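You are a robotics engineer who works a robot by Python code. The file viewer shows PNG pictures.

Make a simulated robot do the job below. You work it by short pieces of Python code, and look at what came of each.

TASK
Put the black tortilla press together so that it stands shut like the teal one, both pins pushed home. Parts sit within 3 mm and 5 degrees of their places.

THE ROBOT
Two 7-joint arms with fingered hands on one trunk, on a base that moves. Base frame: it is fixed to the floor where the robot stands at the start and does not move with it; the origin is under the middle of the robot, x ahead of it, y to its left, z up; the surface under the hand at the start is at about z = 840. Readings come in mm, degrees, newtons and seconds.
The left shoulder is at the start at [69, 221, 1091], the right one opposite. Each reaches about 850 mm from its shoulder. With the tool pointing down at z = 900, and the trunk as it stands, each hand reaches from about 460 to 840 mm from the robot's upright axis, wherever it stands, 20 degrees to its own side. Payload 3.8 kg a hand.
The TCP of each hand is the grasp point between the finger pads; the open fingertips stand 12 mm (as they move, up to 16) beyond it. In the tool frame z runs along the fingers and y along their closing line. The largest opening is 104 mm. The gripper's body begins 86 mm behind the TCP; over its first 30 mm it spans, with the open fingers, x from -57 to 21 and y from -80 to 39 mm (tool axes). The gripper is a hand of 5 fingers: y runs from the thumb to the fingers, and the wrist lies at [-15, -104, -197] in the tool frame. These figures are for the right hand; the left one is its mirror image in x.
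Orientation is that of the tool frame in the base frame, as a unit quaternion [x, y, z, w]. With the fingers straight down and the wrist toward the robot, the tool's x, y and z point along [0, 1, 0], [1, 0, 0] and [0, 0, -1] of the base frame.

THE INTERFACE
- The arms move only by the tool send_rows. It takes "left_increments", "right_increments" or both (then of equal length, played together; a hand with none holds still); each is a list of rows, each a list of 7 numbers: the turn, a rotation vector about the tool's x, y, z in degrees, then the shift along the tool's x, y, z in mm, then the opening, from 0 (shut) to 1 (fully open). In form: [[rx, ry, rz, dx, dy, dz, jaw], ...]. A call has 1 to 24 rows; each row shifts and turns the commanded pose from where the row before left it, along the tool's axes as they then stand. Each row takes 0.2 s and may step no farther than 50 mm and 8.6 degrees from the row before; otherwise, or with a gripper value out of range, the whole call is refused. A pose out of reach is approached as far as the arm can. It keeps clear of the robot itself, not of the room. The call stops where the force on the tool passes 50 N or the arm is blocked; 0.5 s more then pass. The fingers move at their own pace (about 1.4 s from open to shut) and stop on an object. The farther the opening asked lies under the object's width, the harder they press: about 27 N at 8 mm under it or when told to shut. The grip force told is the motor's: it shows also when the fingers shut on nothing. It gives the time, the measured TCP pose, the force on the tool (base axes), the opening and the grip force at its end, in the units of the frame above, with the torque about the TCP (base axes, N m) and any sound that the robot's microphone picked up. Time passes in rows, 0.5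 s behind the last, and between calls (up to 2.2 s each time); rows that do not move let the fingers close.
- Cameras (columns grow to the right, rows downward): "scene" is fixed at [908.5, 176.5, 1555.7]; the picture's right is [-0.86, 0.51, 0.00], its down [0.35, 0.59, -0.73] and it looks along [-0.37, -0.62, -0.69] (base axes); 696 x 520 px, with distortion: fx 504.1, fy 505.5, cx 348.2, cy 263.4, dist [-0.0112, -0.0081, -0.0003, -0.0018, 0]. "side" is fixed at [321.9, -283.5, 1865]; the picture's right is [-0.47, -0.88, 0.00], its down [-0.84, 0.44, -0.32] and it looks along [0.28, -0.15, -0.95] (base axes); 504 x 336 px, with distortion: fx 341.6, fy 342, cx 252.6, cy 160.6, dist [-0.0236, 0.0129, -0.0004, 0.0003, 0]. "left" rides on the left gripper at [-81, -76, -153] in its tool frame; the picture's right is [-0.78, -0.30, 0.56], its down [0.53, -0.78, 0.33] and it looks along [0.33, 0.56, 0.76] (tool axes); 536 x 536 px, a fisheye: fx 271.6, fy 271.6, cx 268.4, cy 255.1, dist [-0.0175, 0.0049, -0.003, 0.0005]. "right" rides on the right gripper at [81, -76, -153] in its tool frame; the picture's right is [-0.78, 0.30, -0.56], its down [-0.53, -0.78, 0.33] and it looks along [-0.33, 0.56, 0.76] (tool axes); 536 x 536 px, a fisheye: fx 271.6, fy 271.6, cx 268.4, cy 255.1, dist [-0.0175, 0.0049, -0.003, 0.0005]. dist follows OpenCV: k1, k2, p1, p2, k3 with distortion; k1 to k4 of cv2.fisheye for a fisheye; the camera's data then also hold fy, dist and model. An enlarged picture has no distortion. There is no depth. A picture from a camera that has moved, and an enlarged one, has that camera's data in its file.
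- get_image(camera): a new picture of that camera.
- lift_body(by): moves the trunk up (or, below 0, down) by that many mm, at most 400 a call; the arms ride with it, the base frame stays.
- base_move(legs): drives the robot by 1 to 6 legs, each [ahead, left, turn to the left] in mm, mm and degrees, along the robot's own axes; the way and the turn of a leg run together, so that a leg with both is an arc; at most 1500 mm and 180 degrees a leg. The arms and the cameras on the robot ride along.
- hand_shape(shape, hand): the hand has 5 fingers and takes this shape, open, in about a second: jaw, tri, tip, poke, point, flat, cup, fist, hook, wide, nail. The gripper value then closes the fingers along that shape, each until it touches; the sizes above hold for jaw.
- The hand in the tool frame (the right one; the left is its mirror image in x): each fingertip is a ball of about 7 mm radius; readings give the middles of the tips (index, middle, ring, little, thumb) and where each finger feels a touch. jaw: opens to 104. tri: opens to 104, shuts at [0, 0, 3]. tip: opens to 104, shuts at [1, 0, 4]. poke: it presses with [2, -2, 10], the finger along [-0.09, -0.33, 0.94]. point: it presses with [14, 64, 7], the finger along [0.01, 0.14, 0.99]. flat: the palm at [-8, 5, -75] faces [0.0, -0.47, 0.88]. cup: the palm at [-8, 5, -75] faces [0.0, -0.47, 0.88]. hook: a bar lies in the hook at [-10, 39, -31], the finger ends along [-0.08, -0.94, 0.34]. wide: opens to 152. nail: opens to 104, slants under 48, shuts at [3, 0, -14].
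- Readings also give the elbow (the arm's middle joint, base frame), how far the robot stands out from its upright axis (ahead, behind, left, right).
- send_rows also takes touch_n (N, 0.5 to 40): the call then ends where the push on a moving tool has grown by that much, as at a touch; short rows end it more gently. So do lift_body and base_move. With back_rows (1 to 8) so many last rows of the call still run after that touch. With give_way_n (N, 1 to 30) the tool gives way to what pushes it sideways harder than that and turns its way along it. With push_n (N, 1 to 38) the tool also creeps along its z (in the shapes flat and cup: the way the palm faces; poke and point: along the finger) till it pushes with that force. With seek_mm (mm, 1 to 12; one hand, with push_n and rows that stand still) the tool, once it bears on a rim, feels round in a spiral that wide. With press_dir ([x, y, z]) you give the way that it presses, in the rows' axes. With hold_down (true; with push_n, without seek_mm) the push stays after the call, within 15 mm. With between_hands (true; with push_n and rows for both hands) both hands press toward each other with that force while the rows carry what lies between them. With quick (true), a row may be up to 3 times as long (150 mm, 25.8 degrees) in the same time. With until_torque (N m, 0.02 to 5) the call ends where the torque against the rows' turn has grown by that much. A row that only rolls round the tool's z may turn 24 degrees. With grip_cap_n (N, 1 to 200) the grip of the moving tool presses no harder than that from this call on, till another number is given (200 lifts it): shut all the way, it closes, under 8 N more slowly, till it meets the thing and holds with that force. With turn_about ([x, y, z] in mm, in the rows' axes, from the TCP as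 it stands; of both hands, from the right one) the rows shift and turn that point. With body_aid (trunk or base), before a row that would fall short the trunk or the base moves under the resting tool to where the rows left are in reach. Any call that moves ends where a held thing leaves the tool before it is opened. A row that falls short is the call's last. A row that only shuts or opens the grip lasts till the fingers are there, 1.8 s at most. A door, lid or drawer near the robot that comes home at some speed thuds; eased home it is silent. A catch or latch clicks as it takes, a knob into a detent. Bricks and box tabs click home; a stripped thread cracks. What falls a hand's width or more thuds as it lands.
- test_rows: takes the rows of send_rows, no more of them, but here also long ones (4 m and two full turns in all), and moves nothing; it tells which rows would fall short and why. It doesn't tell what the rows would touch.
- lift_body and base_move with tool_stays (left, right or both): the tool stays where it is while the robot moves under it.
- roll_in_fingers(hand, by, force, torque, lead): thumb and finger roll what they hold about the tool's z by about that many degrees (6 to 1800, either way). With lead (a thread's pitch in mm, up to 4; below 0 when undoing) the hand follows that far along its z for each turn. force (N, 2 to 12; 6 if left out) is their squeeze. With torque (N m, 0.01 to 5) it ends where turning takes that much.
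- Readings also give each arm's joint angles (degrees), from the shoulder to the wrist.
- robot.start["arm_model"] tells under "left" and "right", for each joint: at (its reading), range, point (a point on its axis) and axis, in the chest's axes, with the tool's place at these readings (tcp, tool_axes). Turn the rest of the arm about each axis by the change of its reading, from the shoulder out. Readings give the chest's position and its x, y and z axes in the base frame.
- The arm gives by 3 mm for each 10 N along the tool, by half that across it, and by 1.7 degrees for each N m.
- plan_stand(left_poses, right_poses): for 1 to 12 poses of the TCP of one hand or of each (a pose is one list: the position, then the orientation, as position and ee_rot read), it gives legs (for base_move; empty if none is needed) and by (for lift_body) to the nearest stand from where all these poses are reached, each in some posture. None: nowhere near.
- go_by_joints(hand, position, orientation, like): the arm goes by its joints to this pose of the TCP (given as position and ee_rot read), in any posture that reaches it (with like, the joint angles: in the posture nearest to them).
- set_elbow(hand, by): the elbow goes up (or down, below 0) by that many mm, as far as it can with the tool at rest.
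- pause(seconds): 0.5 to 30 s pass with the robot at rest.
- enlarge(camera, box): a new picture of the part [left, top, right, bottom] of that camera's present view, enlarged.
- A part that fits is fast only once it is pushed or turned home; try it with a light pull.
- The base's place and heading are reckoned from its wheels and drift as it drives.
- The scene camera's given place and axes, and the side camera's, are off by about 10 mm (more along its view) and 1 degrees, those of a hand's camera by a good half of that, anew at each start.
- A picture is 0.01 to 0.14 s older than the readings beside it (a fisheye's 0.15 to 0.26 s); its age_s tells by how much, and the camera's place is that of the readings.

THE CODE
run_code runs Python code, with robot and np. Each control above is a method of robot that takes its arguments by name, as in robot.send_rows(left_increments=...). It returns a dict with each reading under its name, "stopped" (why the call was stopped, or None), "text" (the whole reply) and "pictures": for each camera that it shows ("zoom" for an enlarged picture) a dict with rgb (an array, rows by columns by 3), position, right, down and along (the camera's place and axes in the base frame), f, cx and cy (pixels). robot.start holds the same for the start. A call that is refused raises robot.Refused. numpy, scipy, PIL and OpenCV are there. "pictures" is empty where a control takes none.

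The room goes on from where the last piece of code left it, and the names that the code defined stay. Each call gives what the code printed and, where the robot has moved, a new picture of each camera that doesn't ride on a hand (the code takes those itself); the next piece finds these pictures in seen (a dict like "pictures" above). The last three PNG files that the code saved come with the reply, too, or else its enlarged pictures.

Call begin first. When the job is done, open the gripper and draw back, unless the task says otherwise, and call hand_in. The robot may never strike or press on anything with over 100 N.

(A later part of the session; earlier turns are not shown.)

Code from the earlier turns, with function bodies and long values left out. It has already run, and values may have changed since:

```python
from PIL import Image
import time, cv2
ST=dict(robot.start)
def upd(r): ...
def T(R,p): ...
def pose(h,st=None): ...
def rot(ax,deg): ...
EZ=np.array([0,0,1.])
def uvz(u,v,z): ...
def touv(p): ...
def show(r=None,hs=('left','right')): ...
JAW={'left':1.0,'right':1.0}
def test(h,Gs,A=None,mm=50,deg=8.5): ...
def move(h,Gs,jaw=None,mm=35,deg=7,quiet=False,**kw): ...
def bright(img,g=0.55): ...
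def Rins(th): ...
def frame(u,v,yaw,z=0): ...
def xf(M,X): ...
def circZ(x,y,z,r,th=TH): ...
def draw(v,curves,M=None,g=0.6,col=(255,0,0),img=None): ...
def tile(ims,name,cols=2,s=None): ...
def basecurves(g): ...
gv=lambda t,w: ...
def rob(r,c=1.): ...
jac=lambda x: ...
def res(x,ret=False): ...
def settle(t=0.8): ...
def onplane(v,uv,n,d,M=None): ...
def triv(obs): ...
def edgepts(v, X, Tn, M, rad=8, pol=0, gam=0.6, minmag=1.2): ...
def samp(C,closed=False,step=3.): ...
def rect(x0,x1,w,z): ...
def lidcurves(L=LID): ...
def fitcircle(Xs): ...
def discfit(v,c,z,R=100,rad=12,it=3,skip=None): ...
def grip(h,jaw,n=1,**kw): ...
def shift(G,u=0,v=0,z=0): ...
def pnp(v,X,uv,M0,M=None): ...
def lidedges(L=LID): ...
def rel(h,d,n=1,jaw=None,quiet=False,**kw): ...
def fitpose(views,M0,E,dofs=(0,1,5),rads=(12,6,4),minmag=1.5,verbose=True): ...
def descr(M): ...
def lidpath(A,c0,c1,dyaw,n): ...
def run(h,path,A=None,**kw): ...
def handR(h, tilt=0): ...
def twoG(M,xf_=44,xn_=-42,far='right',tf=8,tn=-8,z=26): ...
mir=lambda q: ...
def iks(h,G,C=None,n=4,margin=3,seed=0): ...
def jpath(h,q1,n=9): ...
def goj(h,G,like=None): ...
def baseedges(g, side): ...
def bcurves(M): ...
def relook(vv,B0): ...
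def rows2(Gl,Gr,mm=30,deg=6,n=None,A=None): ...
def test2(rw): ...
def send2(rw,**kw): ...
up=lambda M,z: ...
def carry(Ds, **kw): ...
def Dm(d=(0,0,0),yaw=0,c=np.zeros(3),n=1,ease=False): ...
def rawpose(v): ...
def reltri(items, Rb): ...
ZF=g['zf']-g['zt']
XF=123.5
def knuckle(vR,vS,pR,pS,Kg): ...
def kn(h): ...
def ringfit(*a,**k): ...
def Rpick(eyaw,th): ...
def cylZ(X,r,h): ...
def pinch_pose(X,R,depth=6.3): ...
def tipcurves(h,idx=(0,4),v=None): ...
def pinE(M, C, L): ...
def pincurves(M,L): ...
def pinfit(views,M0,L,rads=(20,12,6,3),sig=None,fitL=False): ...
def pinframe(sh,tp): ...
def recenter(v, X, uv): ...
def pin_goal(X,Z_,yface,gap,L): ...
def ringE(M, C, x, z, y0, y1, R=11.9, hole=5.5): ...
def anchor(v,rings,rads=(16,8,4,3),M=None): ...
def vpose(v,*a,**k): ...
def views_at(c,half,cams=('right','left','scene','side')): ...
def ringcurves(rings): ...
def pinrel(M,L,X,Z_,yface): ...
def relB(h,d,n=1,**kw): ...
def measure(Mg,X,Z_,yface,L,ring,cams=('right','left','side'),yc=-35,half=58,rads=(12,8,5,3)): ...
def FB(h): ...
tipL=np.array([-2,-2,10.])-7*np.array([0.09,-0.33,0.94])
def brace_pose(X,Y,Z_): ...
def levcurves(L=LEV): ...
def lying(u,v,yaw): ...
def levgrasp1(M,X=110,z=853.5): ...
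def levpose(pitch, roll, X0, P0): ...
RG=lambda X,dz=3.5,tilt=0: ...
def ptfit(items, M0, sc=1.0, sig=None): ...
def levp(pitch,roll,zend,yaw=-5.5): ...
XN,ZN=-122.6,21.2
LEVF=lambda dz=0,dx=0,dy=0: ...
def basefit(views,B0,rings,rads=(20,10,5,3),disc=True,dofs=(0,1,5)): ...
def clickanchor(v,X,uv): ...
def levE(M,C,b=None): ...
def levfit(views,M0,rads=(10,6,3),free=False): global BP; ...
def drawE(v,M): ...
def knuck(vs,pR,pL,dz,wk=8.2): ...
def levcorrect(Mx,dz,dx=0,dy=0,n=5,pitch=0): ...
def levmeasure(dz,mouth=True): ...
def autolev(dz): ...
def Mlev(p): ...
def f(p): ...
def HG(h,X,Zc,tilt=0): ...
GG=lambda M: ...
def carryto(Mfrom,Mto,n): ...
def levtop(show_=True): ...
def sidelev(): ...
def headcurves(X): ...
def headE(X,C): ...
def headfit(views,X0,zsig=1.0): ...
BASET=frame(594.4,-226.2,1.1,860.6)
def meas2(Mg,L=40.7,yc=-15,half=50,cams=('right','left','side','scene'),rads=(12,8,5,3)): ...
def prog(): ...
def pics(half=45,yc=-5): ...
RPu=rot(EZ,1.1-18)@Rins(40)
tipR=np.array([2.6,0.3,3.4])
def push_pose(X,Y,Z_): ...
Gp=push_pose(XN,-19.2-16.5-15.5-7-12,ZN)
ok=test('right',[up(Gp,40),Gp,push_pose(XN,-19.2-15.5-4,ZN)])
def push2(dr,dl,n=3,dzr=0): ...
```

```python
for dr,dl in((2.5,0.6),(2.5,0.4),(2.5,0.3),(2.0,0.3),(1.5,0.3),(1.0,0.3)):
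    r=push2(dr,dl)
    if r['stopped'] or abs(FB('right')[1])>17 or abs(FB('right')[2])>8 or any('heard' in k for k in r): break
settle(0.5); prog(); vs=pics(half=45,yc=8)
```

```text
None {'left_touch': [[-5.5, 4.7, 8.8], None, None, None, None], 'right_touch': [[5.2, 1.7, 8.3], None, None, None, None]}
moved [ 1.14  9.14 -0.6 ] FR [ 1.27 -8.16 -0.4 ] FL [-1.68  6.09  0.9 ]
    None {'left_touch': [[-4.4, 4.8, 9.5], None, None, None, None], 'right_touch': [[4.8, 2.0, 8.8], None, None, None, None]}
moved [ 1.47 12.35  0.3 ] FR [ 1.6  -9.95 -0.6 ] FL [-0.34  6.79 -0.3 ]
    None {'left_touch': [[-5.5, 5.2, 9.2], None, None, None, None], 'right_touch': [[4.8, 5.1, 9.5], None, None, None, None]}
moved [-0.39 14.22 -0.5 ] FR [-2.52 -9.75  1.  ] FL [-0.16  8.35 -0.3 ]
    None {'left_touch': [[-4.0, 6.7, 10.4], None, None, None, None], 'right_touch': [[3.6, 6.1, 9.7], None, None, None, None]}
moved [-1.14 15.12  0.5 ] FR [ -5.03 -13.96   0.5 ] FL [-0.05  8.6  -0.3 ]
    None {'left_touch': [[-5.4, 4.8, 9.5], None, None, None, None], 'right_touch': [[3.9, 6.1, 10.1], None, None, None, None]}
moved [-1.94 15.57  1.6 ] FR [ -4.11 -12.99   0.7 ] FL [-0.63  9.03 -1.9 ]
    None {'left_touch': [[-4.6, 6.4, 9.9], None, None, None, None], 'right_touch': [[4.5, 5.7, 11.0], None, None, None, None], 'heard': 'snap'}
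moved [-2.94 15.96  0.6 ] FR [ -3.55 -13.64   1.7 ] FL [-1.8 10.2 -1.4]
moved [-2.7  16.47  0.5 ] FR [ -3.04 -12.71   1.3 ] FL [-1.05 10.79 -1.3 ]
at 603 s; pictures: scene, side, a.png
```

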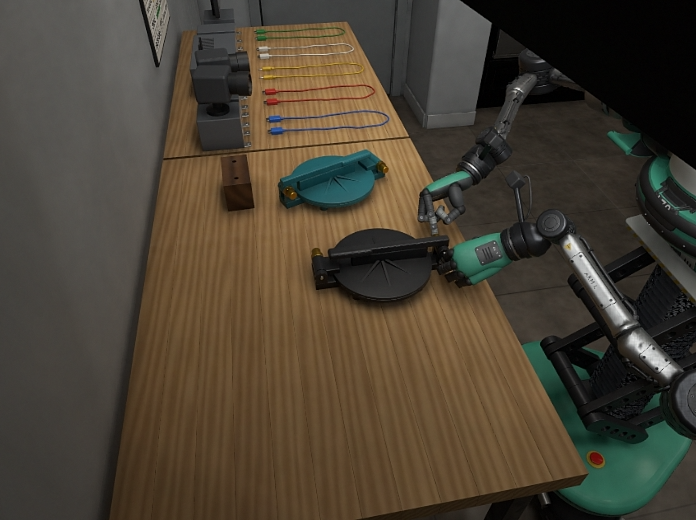

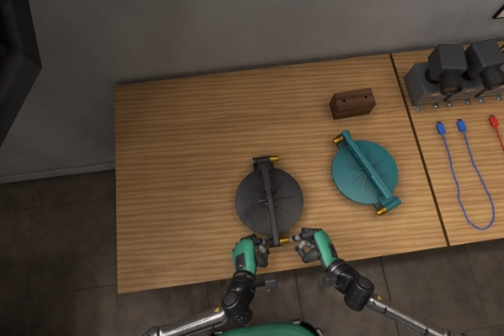

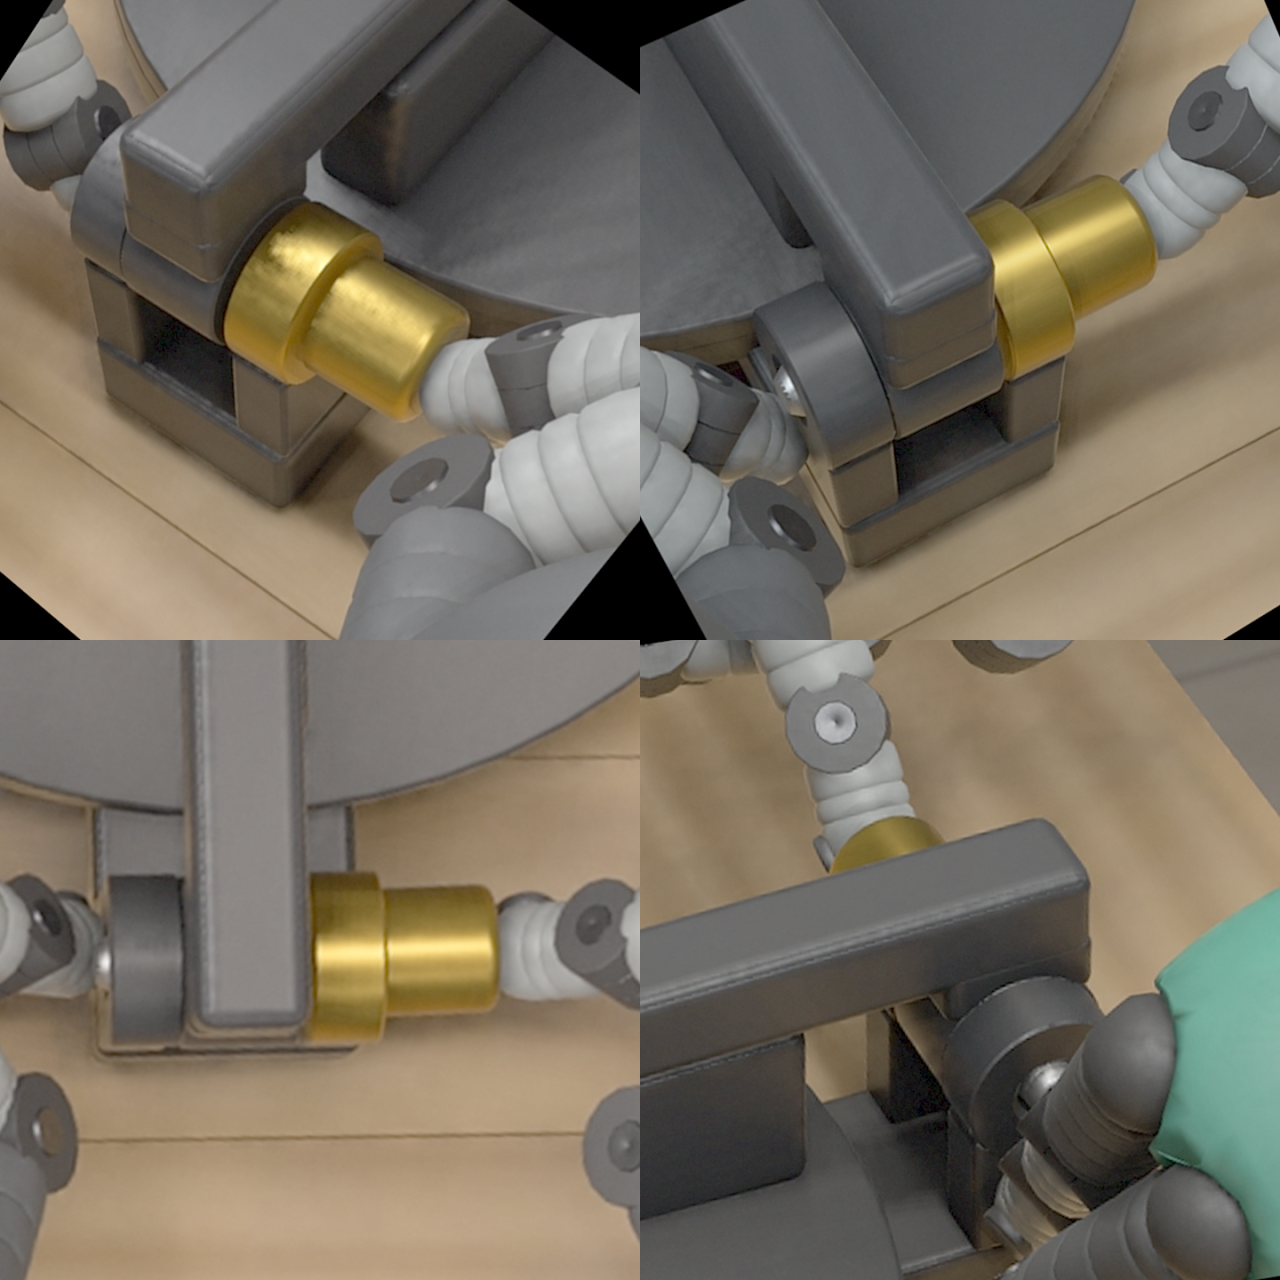

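```python
push2(-5,-5,4); push2(-20,-20,4)
rw={}
for h,d in(('right',[-10,-25,90]),('left',[-10,25,100])):
    dd=pose(h)[:3,:3].T@BASET[:3,:3]@np.array(d,float)/6
    rw[h+'_increments']=[[0,0,0,*[float(a) for a in dd],JAW[h]]]*6
r=upd(robot.send_rows(**rw)); show(r); settle(0.8)
va=views_at(xf(BASET,[XN,-8,ZN]),42,('right','side','scene'))
vb=views_at(xf(BASET,[XF,-8,ZF]),55,('right','side','scene'))
tile([bright(v['rgb'],.5) for v in va+vb],'a',3,620)
```

```text
None {'left_touch': [[-5.8, 1.3, 6.5], None, None, None, None], 'right_touch': [[6.0, 3.8, 9.1], None, None, None, None]}
moved [-2.53 16.32  0.5 ] FR [-0.88 -2.55 -0.2 ] FL [ 0.56  1.38 -0.2 ]
    None {}
moved [-0.91 -1.61 -1.2 ] FR [ 0.91  0.12 -0.1 ] FL [0.03 0.22 0.8 ]
left uvz [ 459.73 -157.24  969.6 ] F [0.1, -0.6, 0.0] Tq [-0.02, 0.02, 0.02] w 0.0 g 0.0 q [ 71  37 -55 128  36 -85 104]
right uvz [ 460.58 -315.55  972.5 ] F [0.4, -0.1, -0.7] Tq [0.0, -0.01, -0.02] w 0.0 g 0.1 q [ 87  85 -74 132  63 -37  94]
at 608 s; pictures: scene, side, a.png
```

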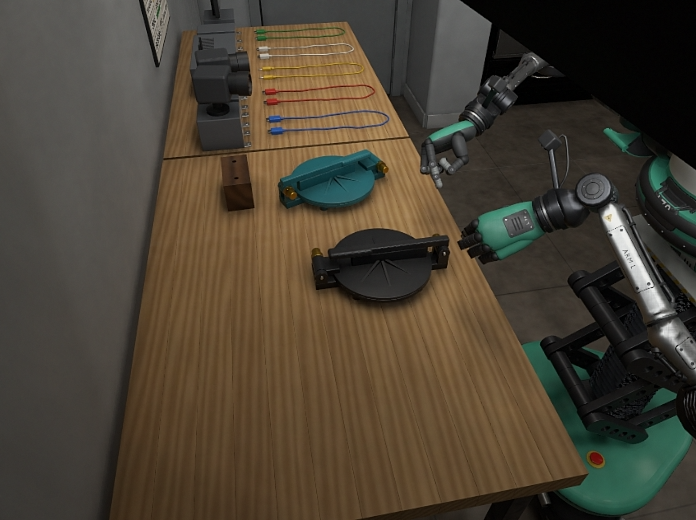

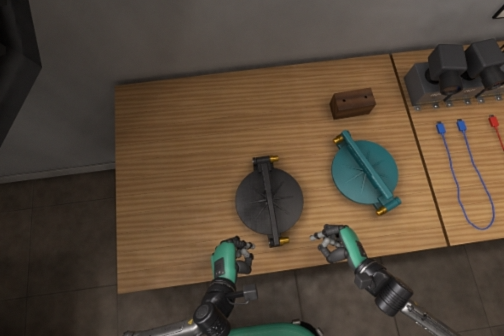

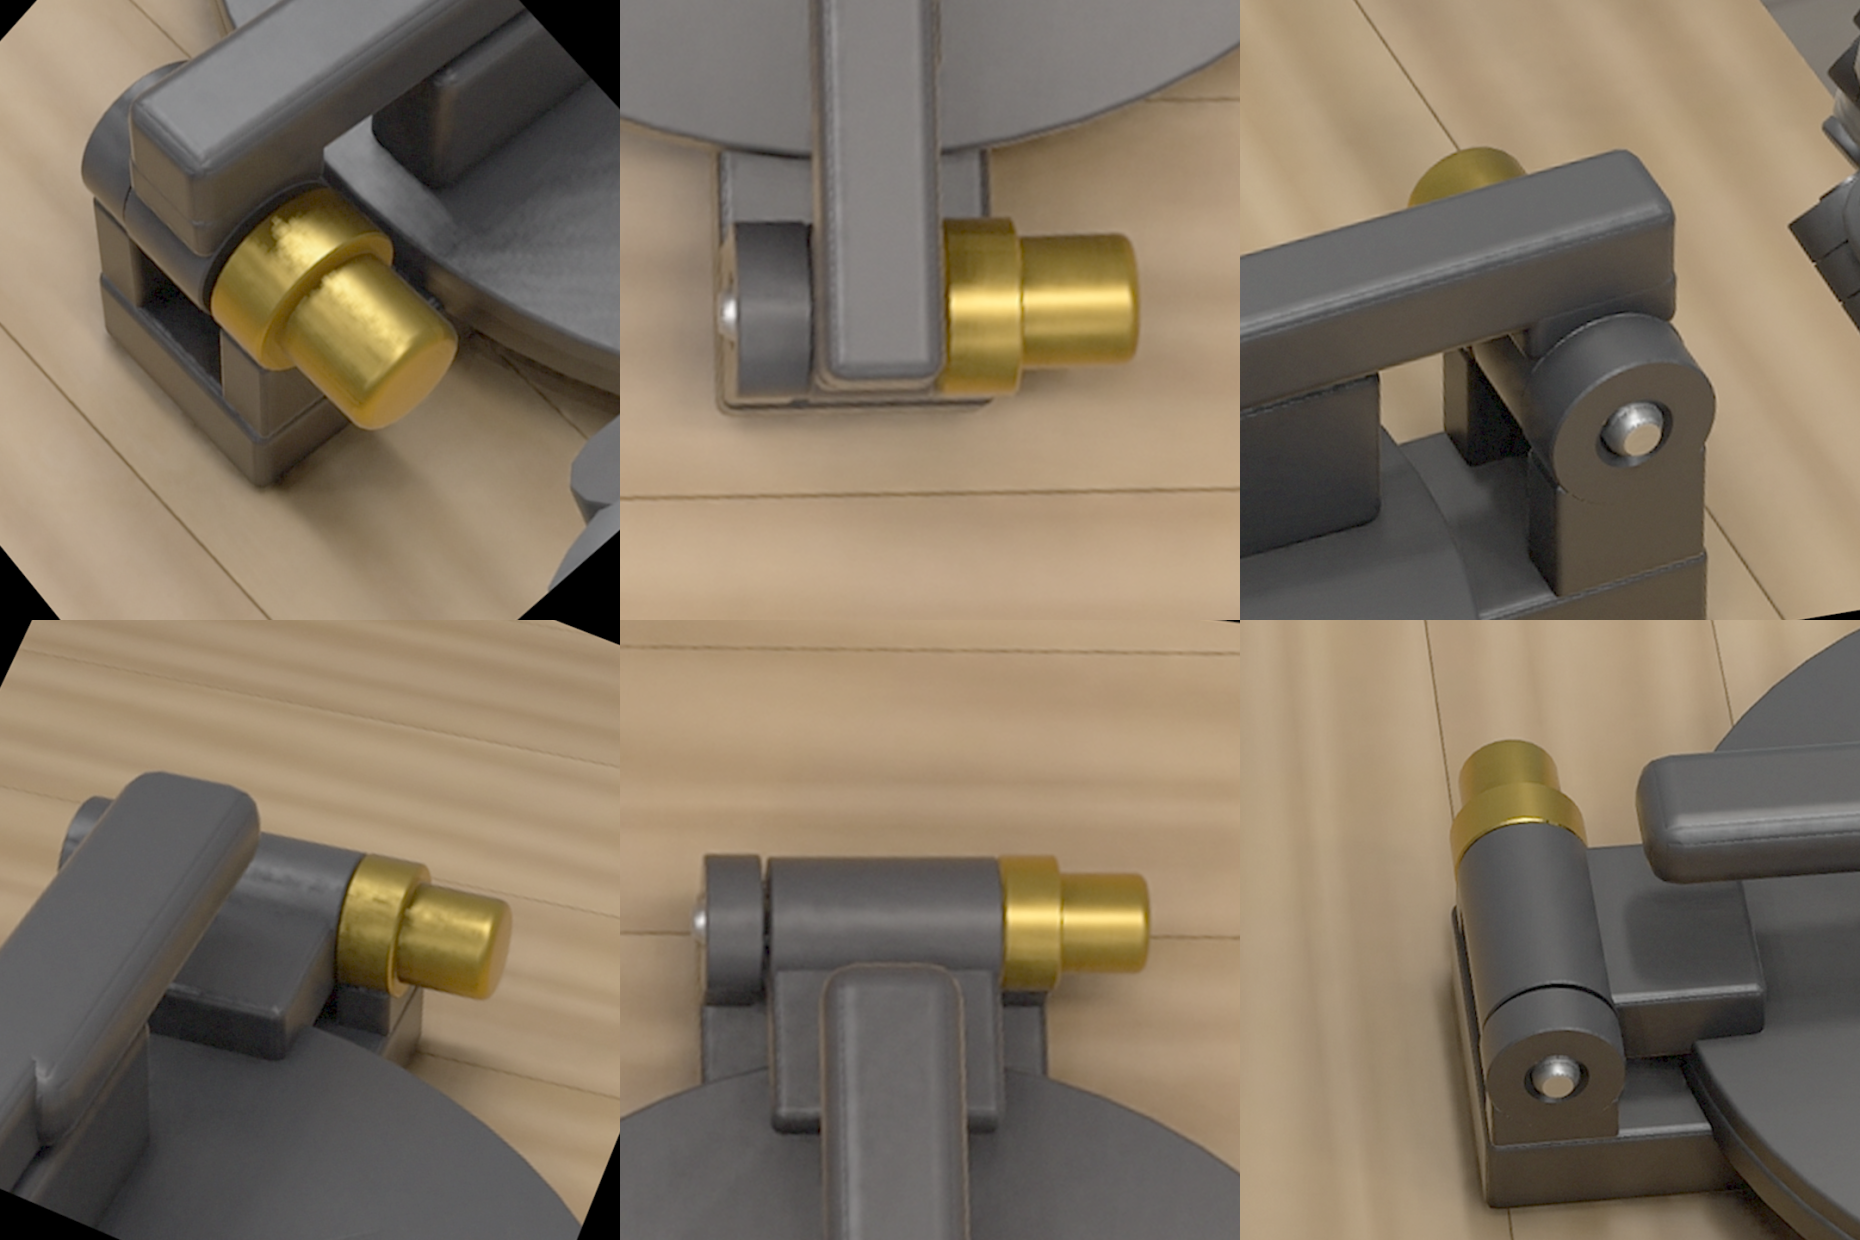

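```python
rw={}
for h,d in(('right',[0,-20,80]),('left',[0,60,80])):
    dd=pose(h)[:3,:3].T@BASET[:3,:3]@np.array(d,float)/4
    rw[h+'_increments']=[[0,0,0,*[float(a) for a in dd],1.0]]*4
r=upd(robot.send_rows(**rw)); show(r)
for h in('left','right'): upd(robot.hand_shape(shape='jaw',hand=h))
settle(2.0); show()
cT=uvz(625,-526,880)
va=views_at(xf(BASET,[0,0,15]),155,('side','scene')); vb=views_at(cT,155,('side','scene'))
tile([bright(v['rgb'],.55) for v in (va[0],vb[0],va[1],vb[1])],'a',2,720)
s0=robot.start['pictures']['side']['rgb']; s1=robot.get_image(camera='side')['pictures']['side']['rgb']
Image.fromarray(cv2.resize(np.hstack([s0,s1]),None,fx=1.7,fy=1.7,interpolation=cv2.INTER_CUBIC)).save('b.png')
```

```text
left uvz [ 460.09  -96.22 1049.3 ] F [-0.4, 0.3, -0.8] Tq [0.01, 0.0, 0.0] w 0.0 g 0.0 q [ 77  44 -43 129  52 -89  98]
right uvz [ 461.3  -335.21 1052.3 ] F [-0.2, -0.1, -0.3] Tq [0.0, -0.03, 0.01] w 0.0 g 0.0 q [ 93  86 -66 129  82 -46  84]
left uvz [ 459.77  -96.24 1049.4 ] F [0.0, -0.1, 0.0] Tq [-0.01, -0.02, -0.03] w 98.0 g 0.1 q [ 77  44 -43 129  52 -89  98]
right uvz [ 461.04 -335.09 1052.4 ] F [0.1, -1.0, -0.8] Tq [-0.02, 0.01, 0.02] w 98.0 g 0.0 q [ 93  86 -66 129  82 -46  84]
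at 614 s; pictures: scene, side, a.png, b.png
```

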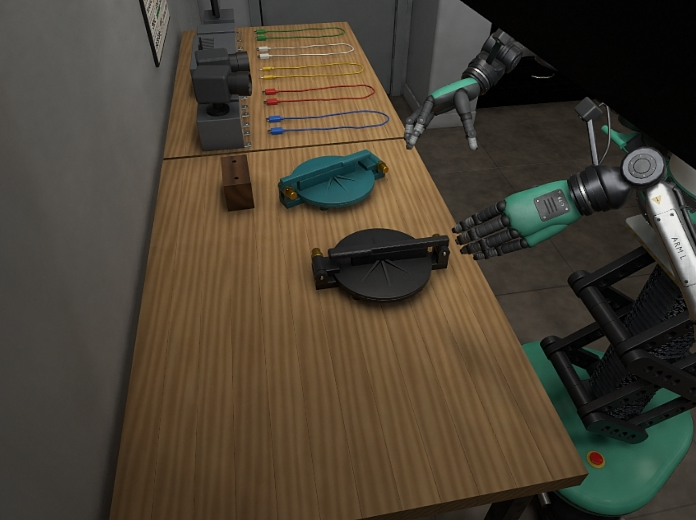

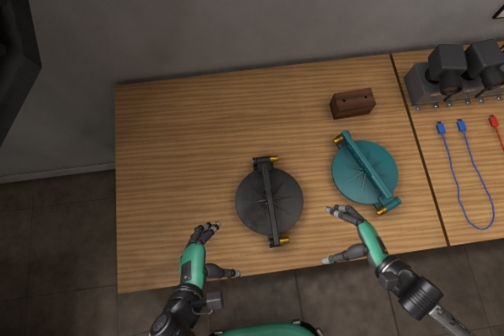

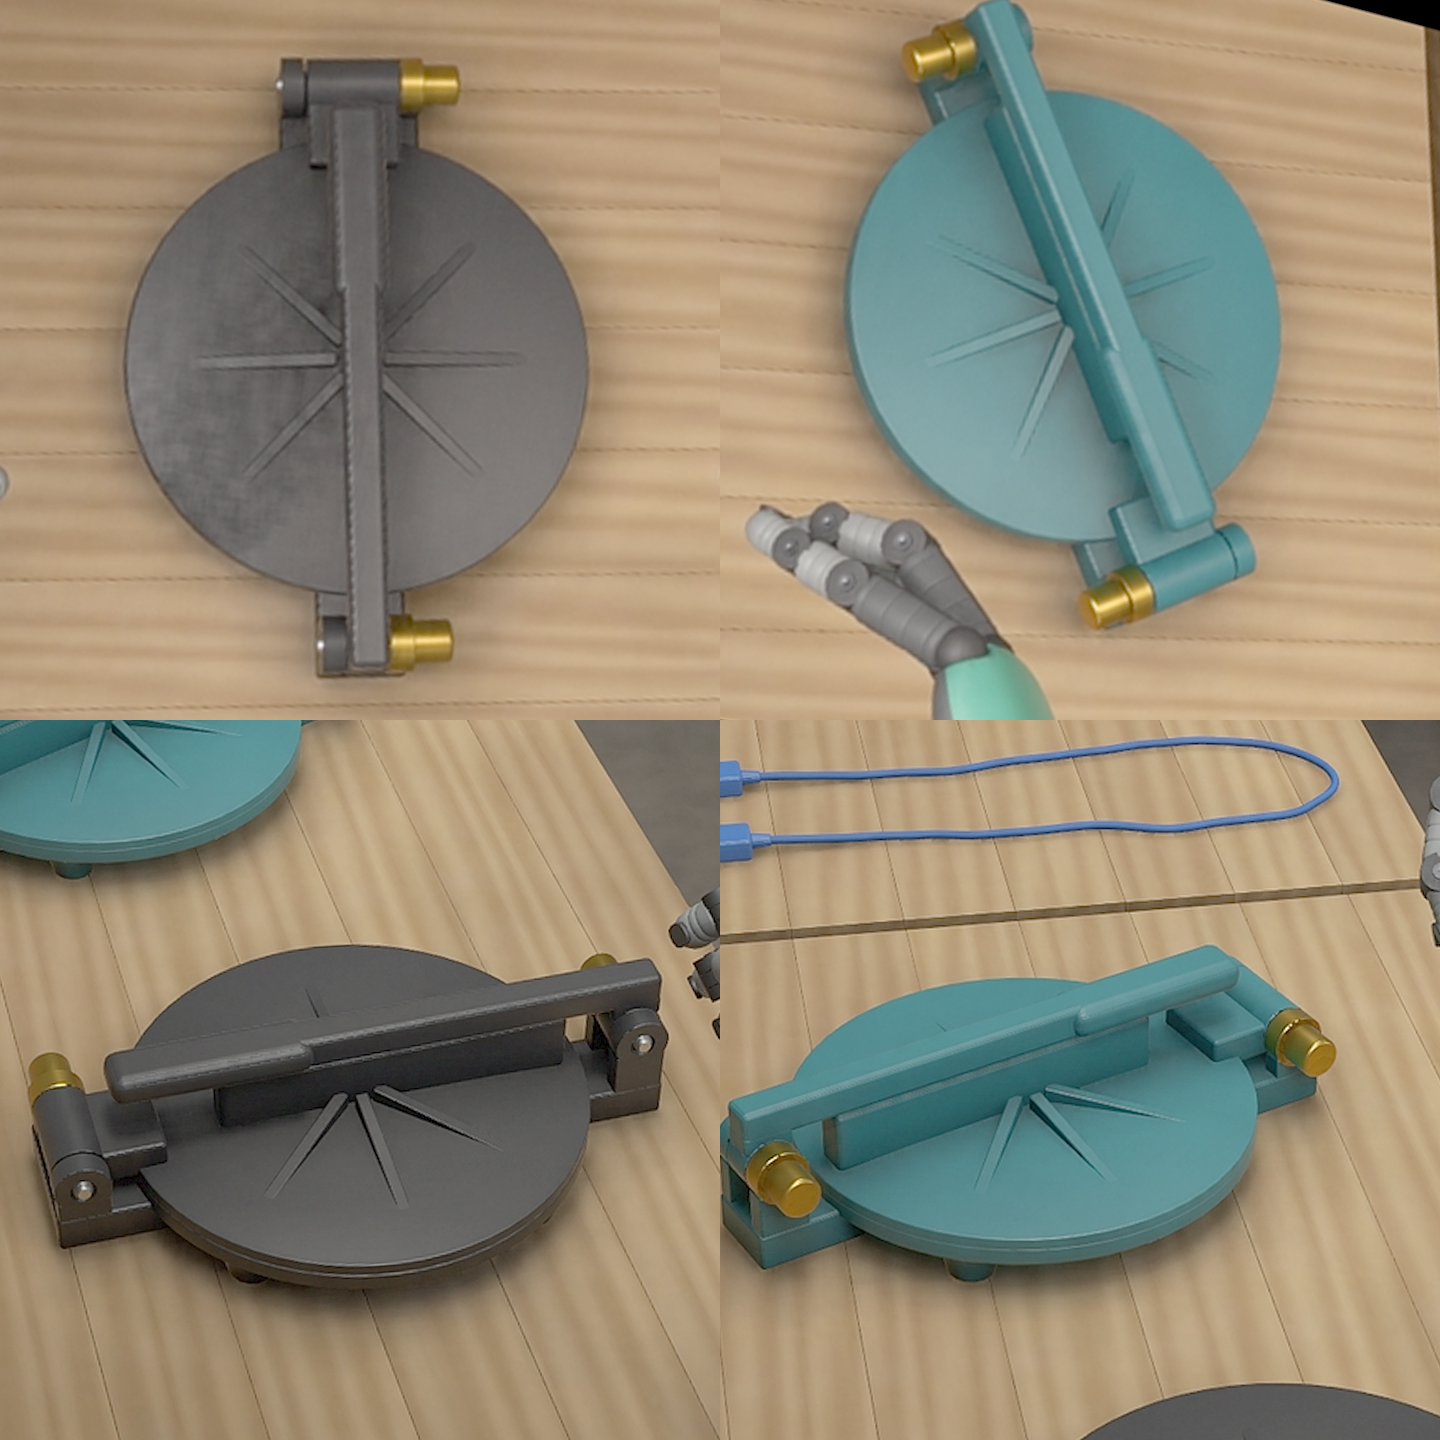

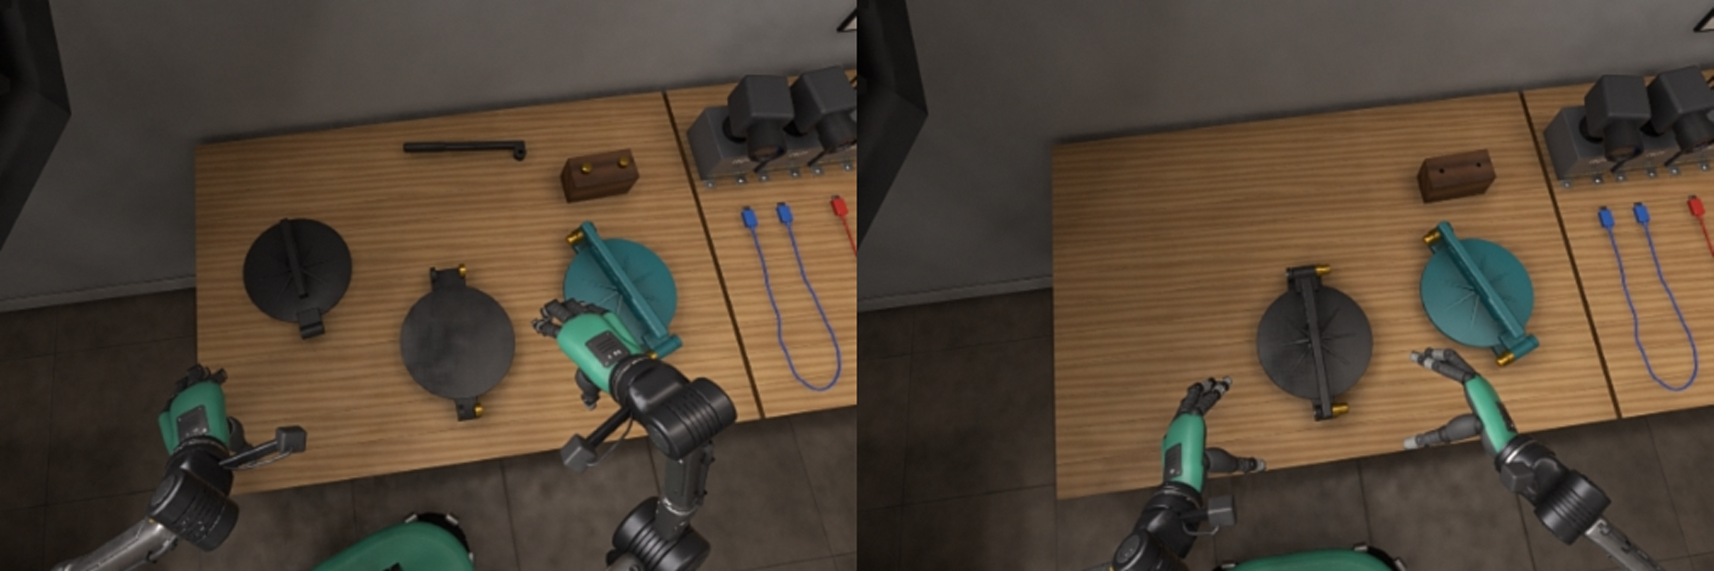

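Request:
hand_in()

```text
Handed in.
```

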